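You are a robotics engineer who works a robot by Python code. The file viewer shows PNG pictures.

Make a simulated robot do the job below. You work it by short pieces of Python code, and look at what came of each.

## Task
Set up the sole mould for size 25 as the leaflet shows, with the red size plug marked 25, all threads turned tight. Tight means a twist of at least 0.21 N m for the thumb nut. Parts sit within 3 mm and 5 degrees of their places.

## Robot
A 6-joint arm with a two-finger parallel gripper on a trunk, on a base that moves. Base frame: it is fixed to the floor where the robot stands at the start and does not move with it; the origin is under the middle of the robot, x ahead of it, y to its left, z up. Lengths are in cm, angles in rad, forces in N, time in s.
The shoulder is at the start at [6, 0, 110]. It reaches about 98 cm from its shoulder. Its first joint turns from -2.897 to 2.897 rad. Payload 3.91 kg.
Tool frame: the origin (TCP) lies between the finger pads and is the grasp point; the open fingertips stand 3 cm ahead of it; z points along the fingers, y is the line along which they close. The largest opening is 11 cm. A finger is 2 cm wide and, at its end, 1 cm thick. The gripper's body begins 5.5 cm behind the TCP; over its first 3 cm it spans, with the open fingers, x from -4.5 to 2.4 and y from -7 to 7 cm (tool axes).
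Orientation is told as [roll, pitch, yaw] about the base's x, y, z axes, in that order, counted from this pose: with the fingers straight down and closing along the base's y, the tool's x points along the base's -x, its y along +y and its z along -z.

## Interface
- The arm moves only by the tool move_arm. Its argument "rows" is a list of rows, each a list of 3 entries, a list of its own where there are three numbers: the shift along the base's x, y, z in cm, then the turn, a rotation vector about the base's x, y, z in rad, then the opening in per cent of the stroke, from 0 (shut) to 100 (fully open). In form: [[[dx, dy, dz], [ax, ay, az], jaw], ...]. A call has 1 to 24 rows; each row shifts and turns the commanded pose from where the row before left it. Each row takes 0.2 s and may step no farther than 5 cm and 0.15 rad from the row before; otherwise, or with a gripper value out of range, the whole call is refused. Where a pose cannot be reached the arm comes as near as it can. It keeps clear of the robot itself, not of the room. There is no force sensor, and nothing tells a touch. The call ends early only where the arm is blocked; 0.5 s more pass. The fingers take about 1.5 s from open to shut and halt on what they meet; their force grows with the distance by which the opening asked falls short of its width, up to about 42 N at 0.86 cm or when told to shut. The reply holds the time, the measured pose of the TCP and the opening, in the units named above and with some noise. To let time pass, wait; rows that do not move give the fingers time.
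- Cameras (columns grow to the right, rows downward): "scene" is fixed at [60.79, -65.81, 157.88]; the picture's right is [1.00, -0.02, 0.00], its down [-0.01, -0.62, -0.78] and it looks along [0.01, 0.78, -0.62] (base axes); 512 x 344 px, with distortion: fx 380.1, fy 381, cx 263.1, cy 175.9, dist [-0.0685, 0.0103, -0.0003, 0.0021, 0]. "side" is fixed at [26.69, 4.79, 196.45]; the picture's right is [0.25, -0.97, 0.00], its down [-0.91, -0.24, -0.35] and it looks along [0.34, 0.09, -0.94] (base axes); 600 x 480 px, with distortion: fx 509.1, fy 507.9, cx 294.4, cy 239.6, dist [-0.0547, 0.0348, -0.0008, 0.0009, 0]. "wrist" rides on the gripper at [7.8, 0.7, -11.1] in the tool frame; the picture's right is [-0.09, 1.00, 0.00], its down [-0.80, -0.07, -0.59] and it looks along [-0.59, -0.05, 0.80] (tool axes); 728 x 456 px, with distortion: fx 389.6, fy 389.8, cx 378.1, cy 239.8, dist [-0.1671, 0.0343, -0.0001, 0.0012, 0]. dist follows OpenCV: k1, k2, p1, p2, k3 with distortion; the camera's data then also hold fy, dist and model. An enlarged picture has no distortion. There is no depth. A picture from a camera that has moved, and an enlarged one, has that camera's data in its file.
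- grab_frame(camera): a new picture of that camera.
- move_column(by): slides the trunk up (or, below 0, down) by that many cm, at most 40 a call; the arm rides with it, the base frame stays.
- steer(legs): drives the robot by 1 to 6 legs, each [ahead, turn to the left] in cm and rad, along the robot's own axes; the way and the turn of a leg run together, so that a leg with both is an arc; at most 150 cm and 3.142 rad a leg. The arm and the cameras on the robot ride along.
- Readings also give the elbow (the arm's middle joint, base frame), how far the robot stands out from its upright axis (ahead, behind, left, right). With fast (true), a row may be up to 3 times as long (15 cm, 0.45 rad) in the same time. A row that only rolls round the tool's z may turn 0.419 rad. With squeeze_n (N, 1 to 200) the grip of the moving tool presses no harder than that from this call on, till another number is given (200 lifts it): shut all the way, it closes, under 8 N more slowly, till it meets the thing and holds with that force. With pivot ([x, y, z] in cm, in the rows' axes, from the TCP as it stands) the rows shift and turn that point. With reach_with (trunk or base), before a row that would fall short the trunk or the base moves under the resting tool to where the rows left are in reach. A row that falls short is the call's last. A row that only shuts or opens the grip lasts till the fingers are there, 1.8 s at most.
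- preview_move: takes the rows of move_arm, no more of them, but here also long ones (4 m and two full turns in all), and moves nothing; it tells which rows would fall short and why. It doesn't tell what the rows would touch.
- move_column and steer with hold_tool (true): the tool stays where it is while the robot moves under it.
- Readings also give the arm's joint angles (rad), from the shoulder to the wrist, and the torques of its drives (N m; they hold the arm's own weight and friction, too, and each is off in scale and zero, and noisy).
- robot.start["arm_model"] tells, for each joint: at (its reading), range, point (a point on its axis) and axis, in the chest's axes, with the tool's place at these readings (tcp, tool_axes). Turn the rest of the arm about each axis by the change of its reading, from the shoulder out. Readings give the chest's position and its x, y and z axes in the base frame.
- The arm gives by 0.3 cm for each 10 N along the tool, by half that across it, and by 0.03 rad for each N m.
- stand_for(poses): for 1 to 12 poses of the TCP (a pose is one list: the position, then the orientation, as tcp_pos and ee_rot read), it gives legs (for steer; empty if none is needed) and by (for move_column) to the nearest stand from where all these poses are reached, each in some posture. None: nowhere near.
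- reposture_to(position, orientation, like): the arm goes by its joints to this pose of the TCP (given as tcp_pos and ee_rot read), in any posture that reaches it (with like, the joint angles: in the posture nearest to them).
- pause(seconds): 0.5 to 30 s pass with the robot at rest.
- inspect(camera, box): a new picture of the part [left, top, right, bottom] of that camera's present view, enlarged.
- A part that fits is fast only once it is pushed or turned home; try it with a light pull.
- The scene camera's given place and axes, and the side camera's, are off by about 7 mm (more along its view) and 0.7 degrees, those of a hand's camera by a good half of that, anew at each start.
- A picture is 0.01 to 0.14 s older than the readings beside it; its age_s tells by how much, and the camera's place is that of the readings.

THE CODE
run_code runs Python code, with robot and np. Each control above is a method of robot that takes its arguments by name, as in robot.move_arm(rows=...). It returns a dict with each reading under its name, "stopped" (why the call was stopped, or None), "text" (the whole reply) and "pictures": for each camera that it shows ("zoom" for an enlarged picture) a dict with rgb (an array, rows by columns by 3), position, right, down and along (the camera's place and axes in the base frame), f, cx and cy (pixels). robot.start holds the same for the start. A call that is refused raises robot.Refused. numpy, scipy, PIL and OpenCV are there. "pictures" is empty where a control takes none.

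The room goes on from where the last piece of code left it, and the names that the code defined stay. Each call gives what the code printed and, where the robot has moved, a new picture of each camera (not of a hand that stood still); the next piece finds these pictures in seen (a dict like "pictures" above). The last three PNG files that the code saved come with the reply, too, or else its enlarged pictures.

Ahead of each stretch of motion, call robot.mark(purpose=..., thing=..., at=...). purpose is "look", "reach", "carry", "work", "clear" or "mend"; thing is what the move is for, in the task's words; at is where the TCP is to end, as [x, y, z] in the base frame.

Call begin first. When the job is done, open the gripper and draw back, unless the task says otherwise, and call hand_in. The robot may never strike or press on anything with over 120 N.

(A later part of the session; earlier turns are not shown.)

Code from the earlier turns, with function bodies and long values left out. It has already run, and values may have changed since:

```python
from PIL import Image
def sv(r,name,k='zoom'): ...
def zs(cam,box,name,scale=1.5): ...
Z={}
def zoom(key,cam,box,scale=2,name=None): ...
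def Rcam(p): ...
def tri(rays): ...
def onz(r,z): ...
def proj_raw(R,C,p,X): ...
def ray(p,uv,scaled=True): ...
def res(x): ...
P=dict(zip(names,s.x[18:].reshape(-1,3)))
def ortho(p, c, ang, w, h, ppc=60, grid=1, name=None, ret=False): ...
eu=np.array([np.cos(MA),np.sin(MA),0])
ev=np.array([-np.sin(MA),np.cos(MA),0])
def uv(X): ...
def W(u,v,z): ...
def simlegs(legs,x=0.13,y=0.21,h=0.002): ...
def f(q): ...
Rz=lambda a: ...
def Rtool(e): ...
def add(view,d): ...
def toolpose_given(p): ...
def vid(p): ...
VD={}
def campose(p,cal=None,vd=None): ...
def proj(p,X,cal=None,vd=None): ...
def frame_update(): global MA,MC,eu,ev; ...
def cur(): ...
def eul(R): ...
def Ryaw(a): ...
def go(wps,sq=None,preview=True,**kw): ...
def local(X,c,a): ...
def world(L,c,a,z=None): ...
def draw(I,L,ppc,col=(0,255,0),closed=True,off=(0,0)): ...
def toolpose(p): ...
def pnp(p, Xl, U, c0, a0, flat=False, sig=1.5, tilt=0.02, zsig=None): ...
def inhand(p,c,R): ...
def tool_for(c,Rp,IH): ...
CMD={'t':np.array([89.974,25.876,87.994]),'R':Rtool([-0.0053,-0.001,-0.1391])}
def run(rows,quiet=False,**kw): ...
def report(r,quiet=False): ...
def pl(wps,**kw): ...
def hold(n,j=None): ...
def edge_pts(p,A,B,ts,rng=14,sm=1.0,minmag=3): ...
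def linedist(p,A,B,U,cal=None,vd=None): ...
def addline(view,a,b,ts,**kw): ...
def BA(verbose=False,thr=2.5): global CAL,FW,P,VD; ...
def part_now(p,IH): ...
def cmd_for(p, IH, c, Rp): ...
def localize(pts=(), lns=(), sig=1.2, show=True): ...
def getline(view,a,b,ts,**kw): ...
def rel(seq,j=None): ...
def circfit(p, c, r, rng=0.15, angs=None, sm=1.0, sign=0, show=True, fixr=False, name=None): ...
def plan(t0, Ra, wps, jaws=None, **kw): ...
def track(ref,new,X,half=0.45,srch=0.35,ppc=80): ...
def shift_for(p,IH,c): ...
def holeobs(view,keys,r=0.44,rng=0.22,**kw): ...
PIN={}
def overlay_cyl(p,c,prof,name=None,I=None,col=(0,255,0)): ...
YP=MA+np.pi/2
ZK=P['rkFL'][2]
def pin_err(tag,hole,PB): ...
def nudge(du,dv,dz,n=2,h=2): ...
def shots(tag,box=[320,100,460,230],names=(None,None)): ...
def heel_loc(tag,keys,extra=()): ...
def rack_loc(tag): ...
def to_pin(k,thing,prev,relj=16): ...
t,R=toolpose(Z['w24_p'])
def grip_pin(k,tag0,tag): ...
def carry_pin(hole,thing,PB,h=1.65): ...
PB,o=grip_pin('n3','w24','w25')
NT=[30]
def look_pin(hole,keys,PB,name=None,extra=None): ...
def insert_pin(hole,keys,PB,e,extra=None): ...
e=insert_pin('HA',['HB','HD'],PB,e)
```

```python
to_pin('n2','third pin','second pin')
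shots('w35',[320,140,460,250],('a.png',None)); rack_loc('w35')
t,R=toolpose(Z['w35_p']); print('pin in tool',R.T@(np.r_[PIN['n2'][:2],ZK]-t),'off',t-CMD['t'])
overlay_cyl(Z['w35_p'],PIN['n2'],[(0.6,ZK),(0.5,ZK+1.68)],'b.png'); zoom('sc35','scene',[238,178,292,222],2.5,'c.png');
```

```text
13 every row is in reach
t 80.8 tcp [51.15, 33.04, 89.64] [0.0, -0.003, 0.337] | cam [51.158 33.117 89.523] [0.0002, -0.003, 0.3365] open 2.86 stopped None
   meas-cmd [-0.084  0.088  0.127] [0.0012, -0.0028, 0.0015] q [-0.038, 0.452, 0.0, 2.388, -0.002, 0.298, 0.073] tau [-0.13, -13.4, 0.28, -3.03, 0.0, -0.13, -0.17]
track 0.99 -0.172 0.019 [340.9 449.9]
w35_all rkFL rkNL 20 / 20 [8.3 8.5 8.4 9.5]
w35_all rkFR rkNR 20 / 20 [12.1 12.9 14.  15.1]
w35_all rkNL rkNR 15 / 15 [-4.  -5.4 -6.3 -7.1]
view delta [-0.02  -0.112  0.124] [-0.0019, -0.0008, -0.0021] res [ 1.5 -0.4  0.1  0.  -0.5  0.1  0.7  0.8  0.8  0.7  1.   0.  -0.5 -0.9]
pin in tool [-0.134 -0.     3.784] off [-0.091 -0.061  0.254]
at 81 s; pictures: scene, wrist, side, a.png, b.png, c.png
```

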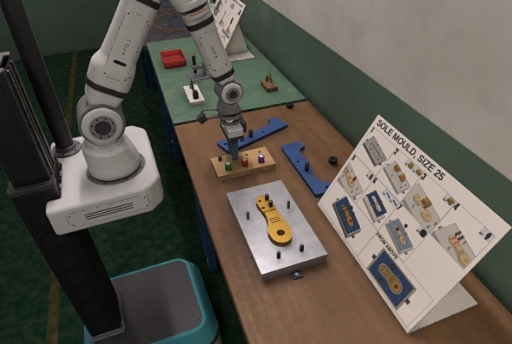

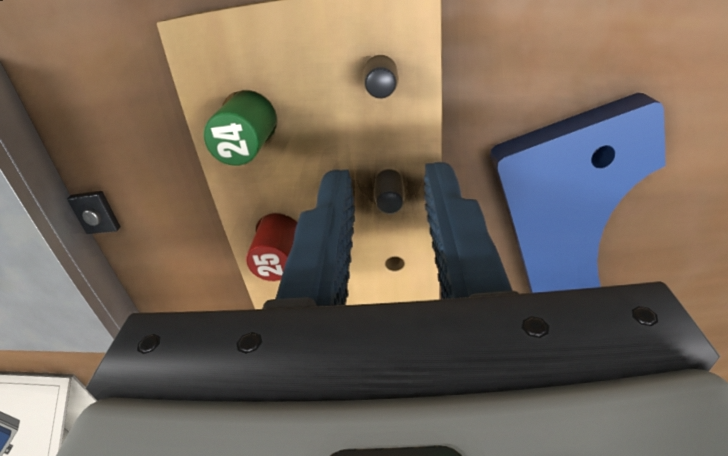

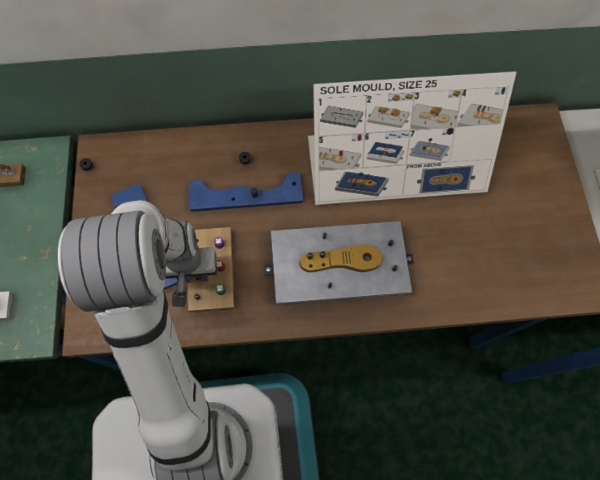

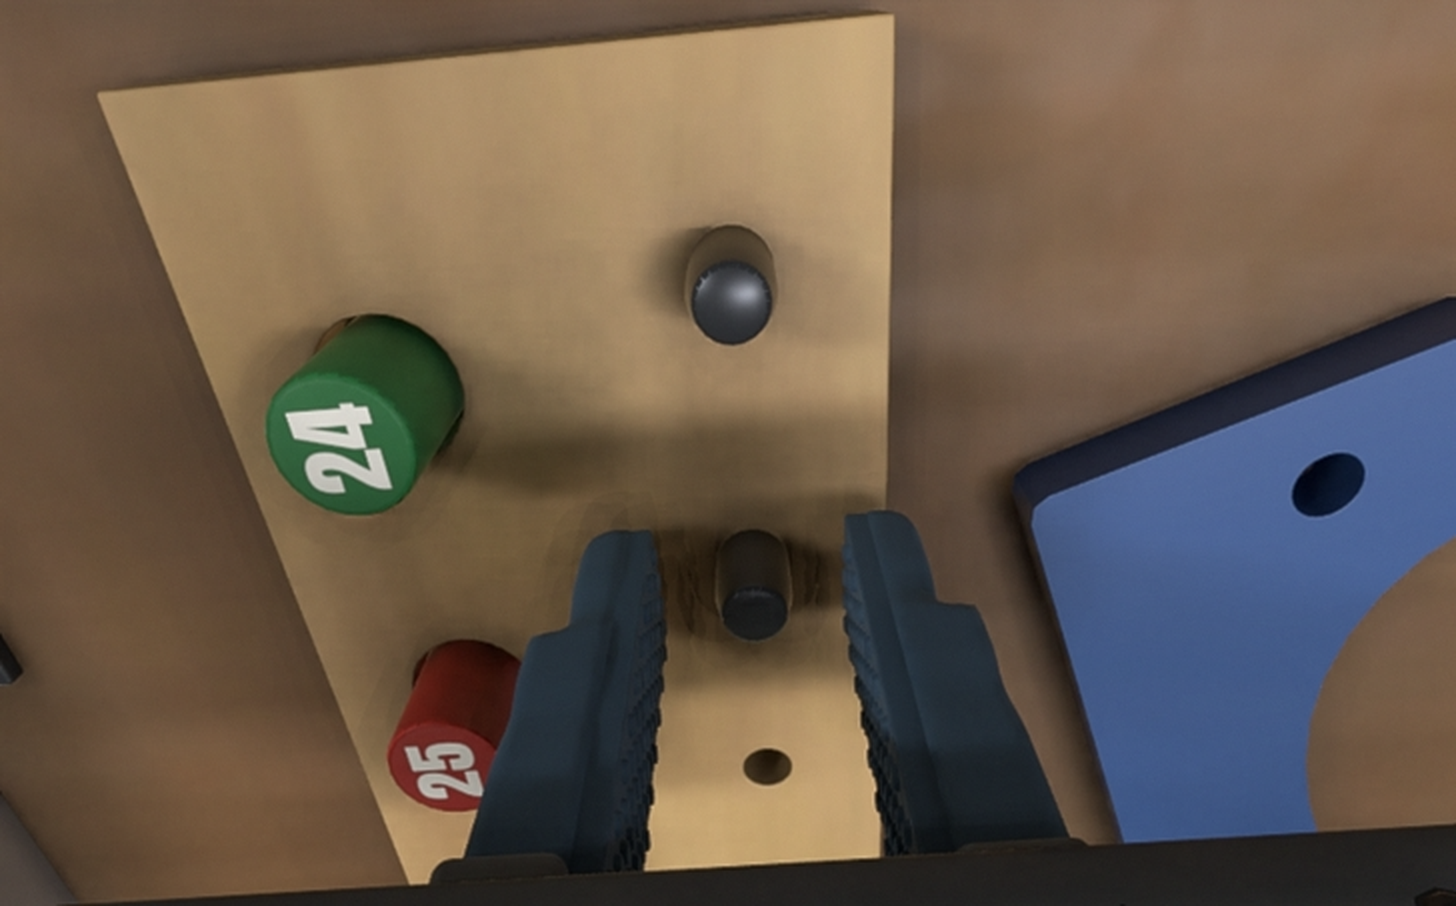

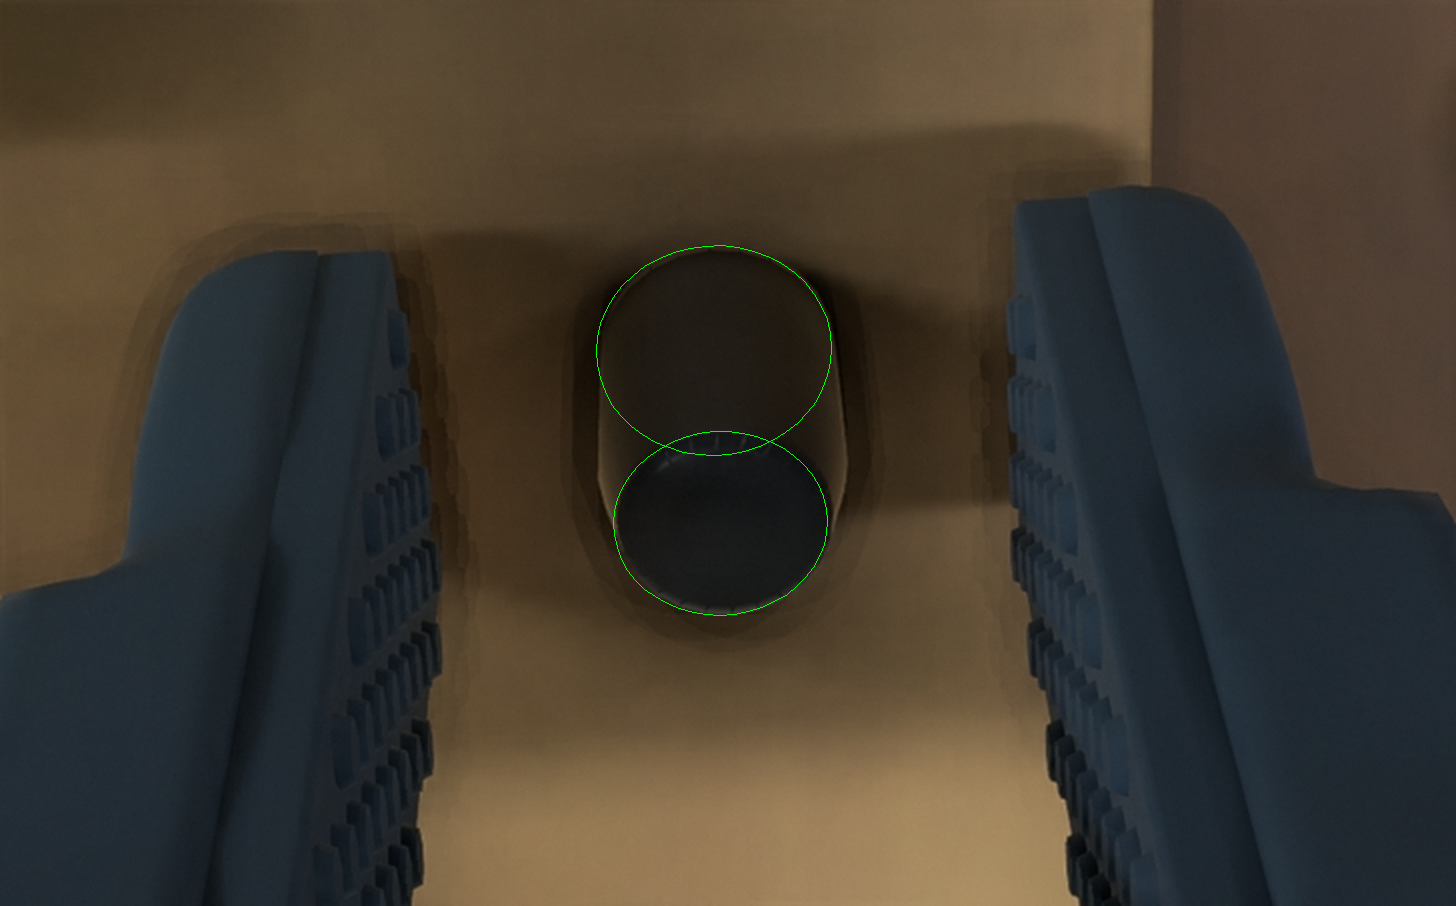

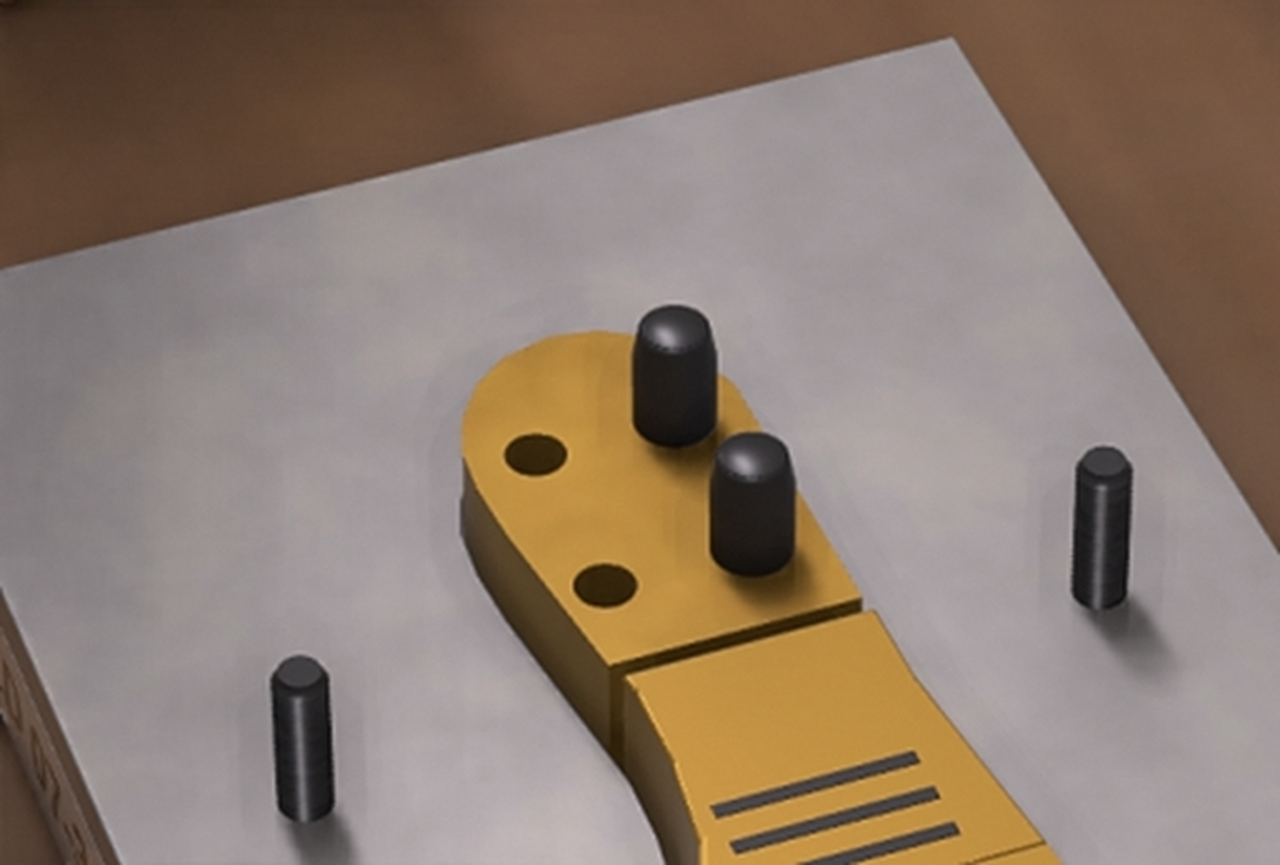

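```python
ZH=P['HA'][2]
LM=[W(1.25,-1.2,ZH),W(1.25,1.55,ZH)]
def extra(tag):
    out=[]
    for X,half in [(LM[0],0.9),(LM[1],0.9),(P['sN'],0.42)]:
        u=proj(Z[tag+'_all'],X)[0]
        if 70<u[0]<520 and 60<u[1]<800 or (X is P['sN'] and 60<u[1]<450):
            out.append(track('w23_all',tag+'_all',X,half=half))
    return out
PB,o=grip_pin('n2','w35','w36'); print(PB,o)
if 0.9<o<1.25:
    carry_pin('HD','third pin',PB,h=1.5)
    NT[0]=36; e,tag=look_pin('HD',['HB'],PB,'b.png',extra); Image.fromarray(Z[tag+'_all']['rgb']).save('c.png')
```

```text
t 82.2 tcp [51.32, 33.14, 89.13] [0.0, -0.003, 0.339] | cam [51.352 33.092 89.105] [0.0006, -0.0007, 0.3364] open 1.0 stopped None
   meas-cmd [-0.03   0.022  0.212] [0.0008, -0.0004, 0.0014] q [-0.04, 0.469, 0.0, 2.382, -0.002, 0.288, 0.075] tau [-0.39, -12.95, 0.35, -3.4, 0.07, -0.11, -0.15]
track 0.99 0.007 0.079 [320.4 454.7]
w36_all rkFL rkNL 20 / 20 [2.9 2.7 2.8 2.3]
w36_all rkFR rkNR 19 / 19 [2.9 2.5 2.4 2.1]
w36_all rkNL rkNR 10 / 10 [-6.  -6.9 -7.1 -8. ]
view delta [-0.051 -0.029 -0.016] [-0.001, -0.0003, -0.0016] res [ 2.3 -0.8  0.4  0.2  0.3 -0.2  1.   0.7  0.6  0.3  0.7 -0.1 -0.1 -0.7]
circle [51.28  33.024 87.547] uv [-32.116  -1.216] r 0.5 inl 26 / 30
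circle [51.332 33.008 85.867] uv [-32.085  -1.173] r 0.6 inl 25 / 30
top [ 0.032 -0.005  1.542] base [-0.011 -0.036  3.222]
[ 0.02  -0.003  3.222] 1.0
15 every row is in reach
t 85.5 tcp [59.79, 9.02, 93.11] [0.0, -0.003, 0.339] | cam [59.639  9.014 93.161] [0.0014, -0.0016, 0.3365] open 1.0 stopped None
   meas-cmd [-0.105 -0.151  0.083] [0.0018, -0.001, 0.0015] q [0.604, 0.457, 0.0, 2.182, 0.003, 0.501, -0.574] tau [-0.46, -15.04, 0.47, -4.69, 0.02, 0.04, -0.15]
track 0.98 0.06 0.002 [295.8 564.6]
track 0.99 0.061 0.002 [344.9 691.1]
track 0.94 0.073 -0.025 [457.9 276.6]
w37_all cFL cFR 15 / 15 [-1.5 -1.5 -1.  -1.4]
w37_all cFL cNL 16 / 16 [-0.6 -0.5 -0.6 -0.5]
view delta [ 0.015  0.048 -0.044] [-0.0001, 0.0015, 0.0005] res [-0.3 -0.9 -0.9  0.9 -0.7  1.3  1.3  1.8 -1.1 -0.9 -0.4 -0.8 -0.5 -0.4 -0.3 -0.1]
tip err (u,v,height) [ 0.052 -0.072  0.228] off [-0.108 -0.101  0.028] [0.0018, -0.0001, 0.337]
at 86 s; pictures: scene, wrist, side, a.png, b.png, c.png
```

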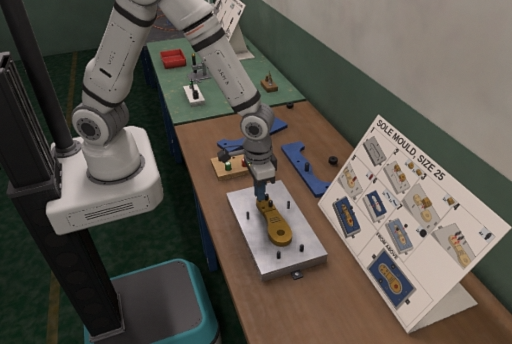

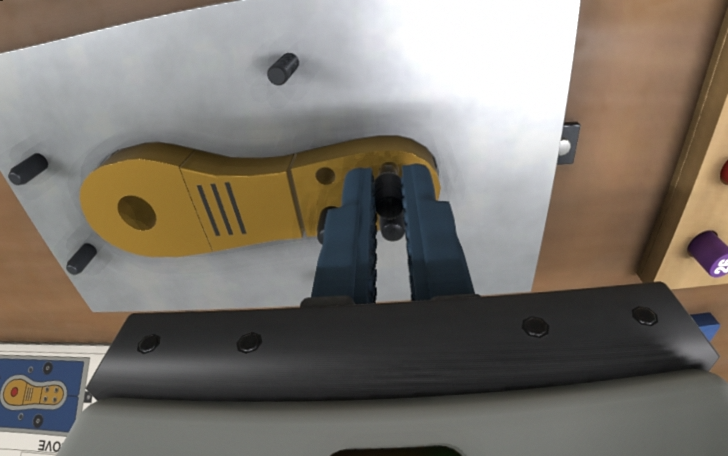

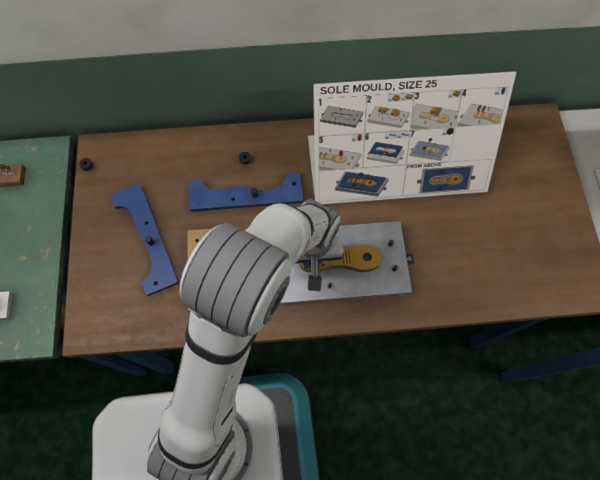

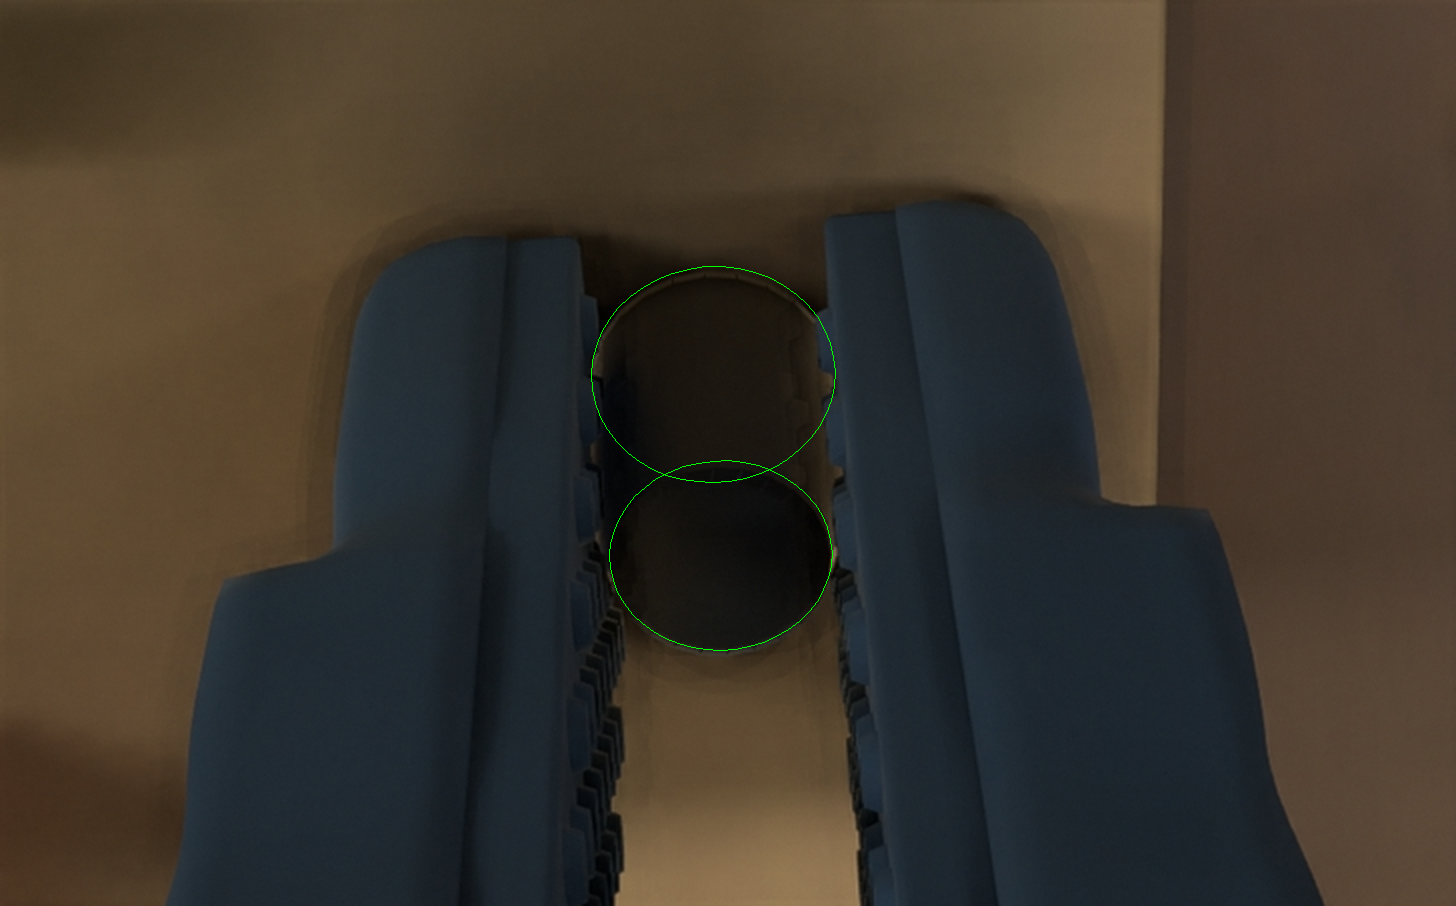

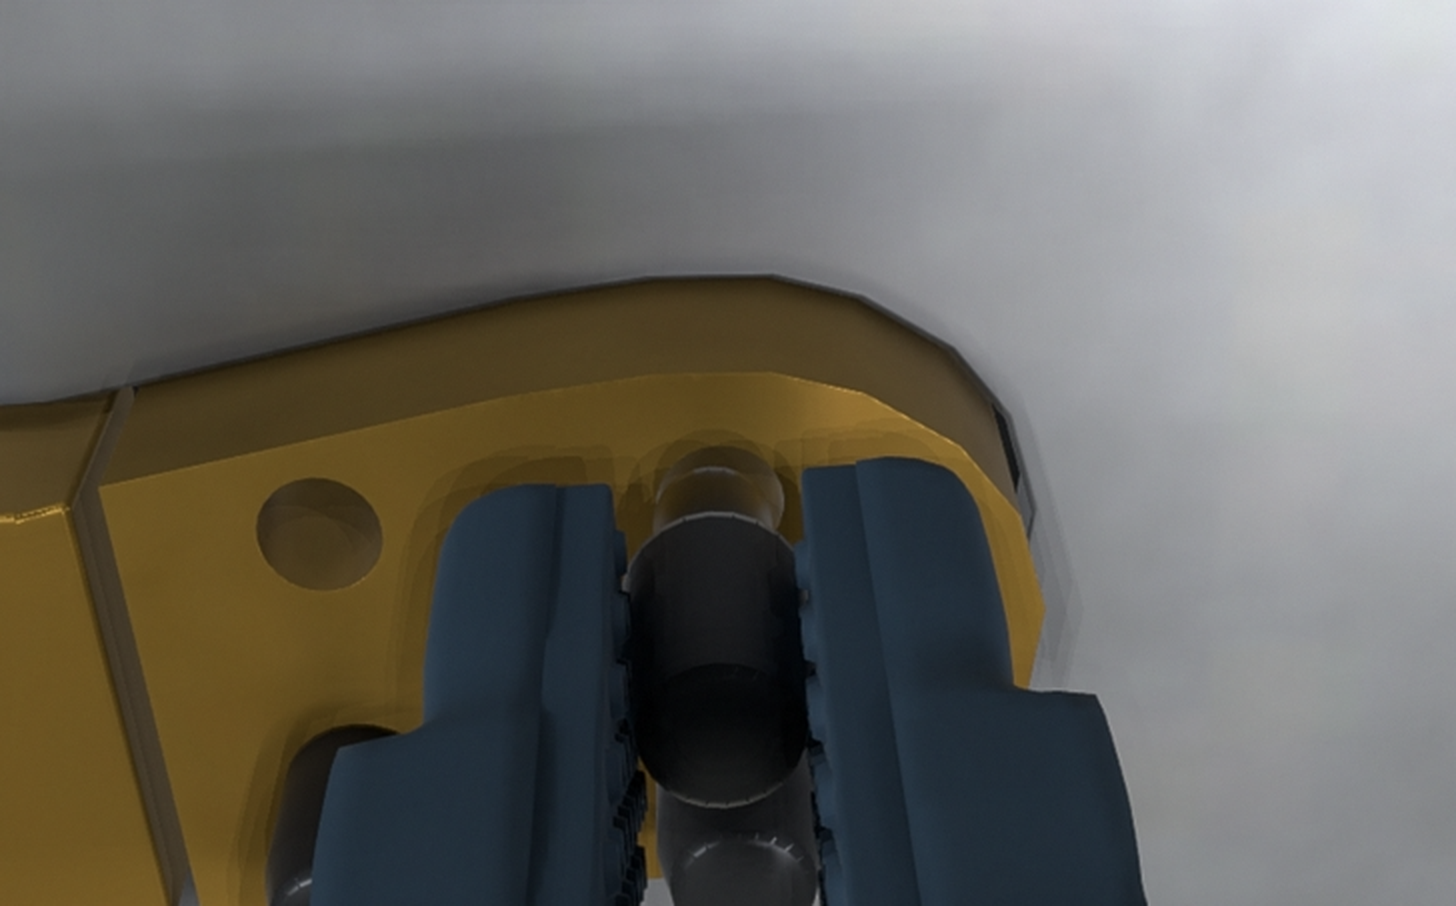

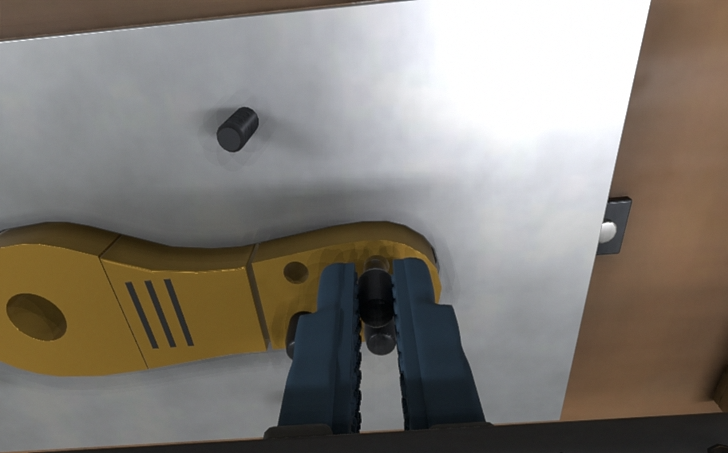

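```python
def heel_loc(tag,keys,extra=()):
    p=Z[tag+'_all']; VD.pop(vid(p),None)
    ho=holeobs(tag+'_p',keys,show=False); pts=[(tag+'_p',k,u) for k,u in ho.items()]+list(extra)
    if len(pts)>=2: localize(pts,[],show=False); rng=4
    else: rng=9
    L=getline(tag+'_all','cFL','cNL',np.r_[np.linspace(0.15,0.35,8),np.linspace(0.65,0.95,8)],rng=rng)+getline(tag+'_all','cNL','cNR',np.linspace(0.25,0.6,14),rng=rng)
    localize(pts,L)
def insert_pin(hole,keys,PB,e,extra=None):
    if np.hypot(e[0],e[1])>0.13 or e[2]>0.4:
        nudge(-e[0],-e[1],min(0,0.1-e[2]),h=1); e,tag=look_pin(hole,keys,PB,None,extra)
    t=CMD['t'].copy();R=CMD['R'].copy(); d=-e[0]*eu-e[1]*ev; h0=e[2]
    run(rel([(t+d+[0,0,min(0,0.08-h0)],R),(t+d+[0,0,-0.1-h0],R),(t+d+[0,0,-0.3-h0],R),(t+d+[0,0,-0.5-h0],R)])+hold(1))
    e,tag=look_pin(hole,keys,PB,'a.png',extra)
    if e[2]<-0.27:
        nudge(0,0,-1.2-e[2]-0.1,n=3,h=1); e,tag=look_pin(hole,keys,PB,'b.png',extra)
    return e
e=insert_pin('HD',['HB'],PB,e,extra)
```

```text
t 86.6 tcp [59.69, 9.22, 92.63] [0.0, -0.003, 0.339] | cam [59.565  9.163 92.625] [0.0006, -0.0007, 0.3353] open 1.0 stopped None
   meas-cmd [-0.229 -0.075  0.276] [0.0008, -0.0005, 0.0003] q [0.602, 0.471, 0.0, 2.182, 0.003, 0.487, -0.571] tau [-0.97, -14.39, 0.33, -5.21, -0.14, -0.12, -0.09]
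track 0.98 0.012 -0.052 [278.  578.9]
track 0.99 0.015 -0.042 [330.1 707.6]
track 0.94 0.003 -0.09 [441.4 283.9]
w38_all cFL cNL 16 / 16 [-0.5 -0.1 -0.   0.5]
w38_all cNL cNR 12 / 12 [-0.5  0.5  1.   1.4]
view delta [ 0.079  0.001 -0.08 ] [-0.0002, -0.0002, 0.0011] res [-0.4 -1.5 -0.5  0.3 -0.4  0.4  0.9  1.9 -0.2  0.  -0.2 -0.  -0.7  0.2  0.5  0.7]
tip err (u,v,height) [-0.038 -0.025 -0.331] off [-0.15  -0.068  0.198] [0.0003, -0.0009, 0.3364]
t 87.5 tcp [59.87, 9.19, 91.66] [-0.001, -0.004, 0.341] | cam [59.744  9.238 91.546] [-0.0005, -0.0033, 0.3362] open 1.0 stopped None
   meas-cmd [-0.051  0.     0.166] [0.0006, -0.0032, 0.0012] q [0.602, 0.492, 0.0, 2.182, 0.003, 0.464, -0.571] tau [-0.35, -13.24, 0.23, -4.01, -0.06, -0.07, -0.12]
track 0.97 -0.144 -0.002 [259.  602.1]
track 0.98 -0.142 -0.042 [314.9 733.3]
track 0.93 -0.1 0.012 [426.5 296.4]
w39_all cFL cNL 16 / 16 [-3.1 -3.4 -4.4 -4.5]
w39_all cNL cNR 10 / 10 [-3.6 -2.9 -2.5 -2.3]
view delta [-0.043 -0.072  0.129] [-0.0004, 0.0004, 0.0003] res [-0.4 -1.4 -0.8  0.1 -0.4  0.8  0.3  2.4 -0.3 -0.4 -0.6 -0.2 -0.7 -0.2  0.1  0.2]
tip err (u,v,height) [-0.012  0.029 -1.207] off [-0.099 -0.073  0.29 ] [-0.0007, -0.0027, 0.3365]
at 88 s; pictures: scene, wrist, side, a.png, b.png
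```

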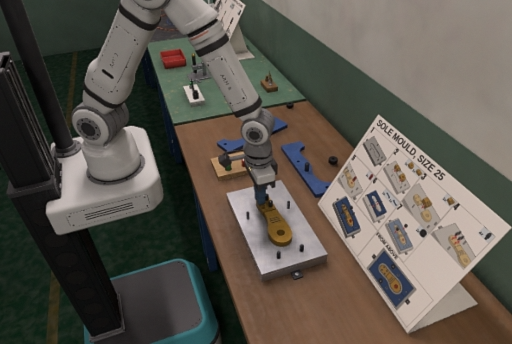

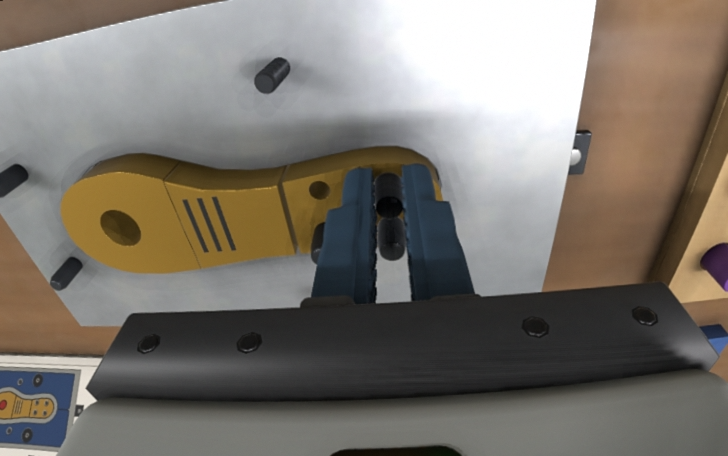

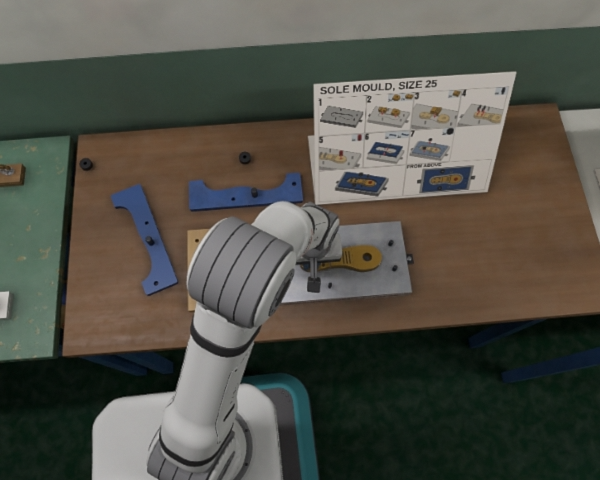

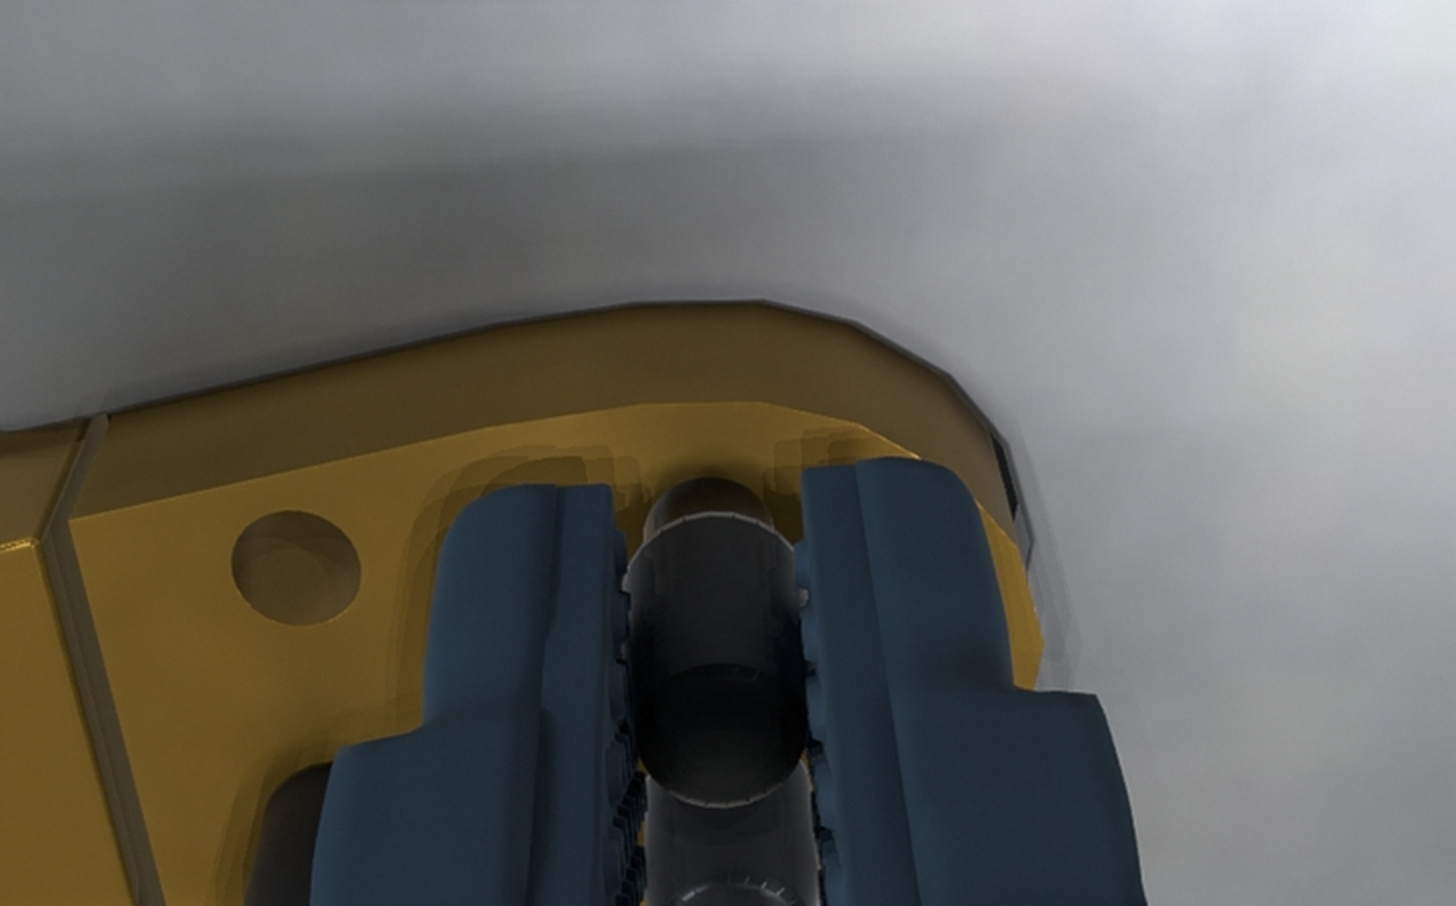

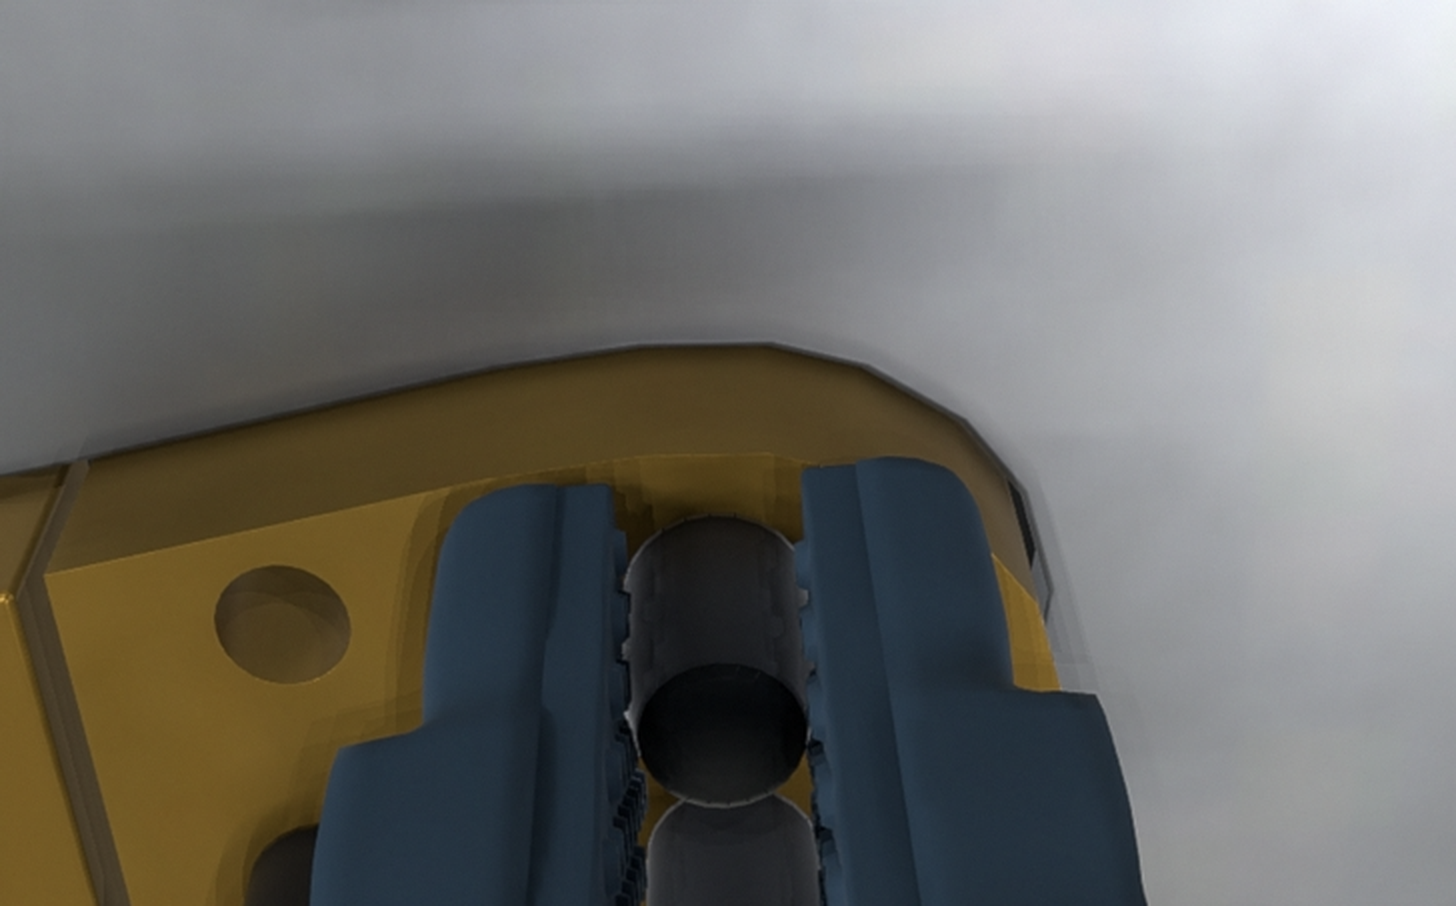

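```python
g=PIN['n1'].copy(); g[2]=ZK+3.1
t0=CMD['t'].copy()
test=plan(t0,CMD['R'],[(t0+[0,0,3.7],CMD['R']),(g+[0,0,6.4],CMD['R']),(g,CMD['R'])],v=4.0,blend=3.5,ramp=2.2)
tx=robot.preview_move(rows=test)['text']; print(tx)
if 'every row' in tx:
    to_pin('n1','fourth pin','third pin')
    shots('w40',[320,140,460,250],('a.png',None)); rack_loc('w40')
    t,R=toolpose(Z['w40_p']); print('pin in tool',R.T@(np.r_[PIN['n1'][:2],ZK]-t),'off',t-CMD['t'])
    overlay_cyl(Z['w40_p'],PIN['n1'],[(0.6,ZK),(0.5,ZK+1.68)],'b.png'); zoom('sc40','scene',[238,178,292,222],2.5,'c.png');
```

```text
every row is in reach
13 every row is in reach
t 91.4 tcp [46.94, 31.65, 89.45] [0.0, -0.004, 0.341] | cam [46.865 31.638 89.518] [-0.0019, -0.0022, 0.3374] open 2.84 stopped None
   meas-cmd [-0.129  0.079  0.122] [-0.0011, -0.0027, 0.0023] q [-0.052, 0.405, 0.0, 2.515, -0.005, 0.218, 0.091] tau [-0.82, -11.23, 0.53, -2.45, -0.01, -0.06, -0.17]
track 0.99 -0.032 0.031 [423.7 727.9]
w40_all rkFL rkNL 18 / 19 [3.6 4.  4.6 4.3]
w40_all rkFR rkNR 17 / 17 [4.1 3.6 3.6 3.6]
w40_all rkNL rkNR 20 / 20 [3.5 3.  1.3 0.2]
view delta [ 0.044 -0.035 -0.016] [-0.0001, -0.0003, -0.0018] res [ 1.  -2.4 -0.6 -0.2  0.4  0.1  0.9  0.4  0.4  0.3  1.4  1.3 -0.1 -0.9]
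pin in tool [-0.095 -0.081  3.638] off [-0.077  0.029  0.108]
at 91 s; pictures: scene, wrist, side, a.png, b.png, c.png
```

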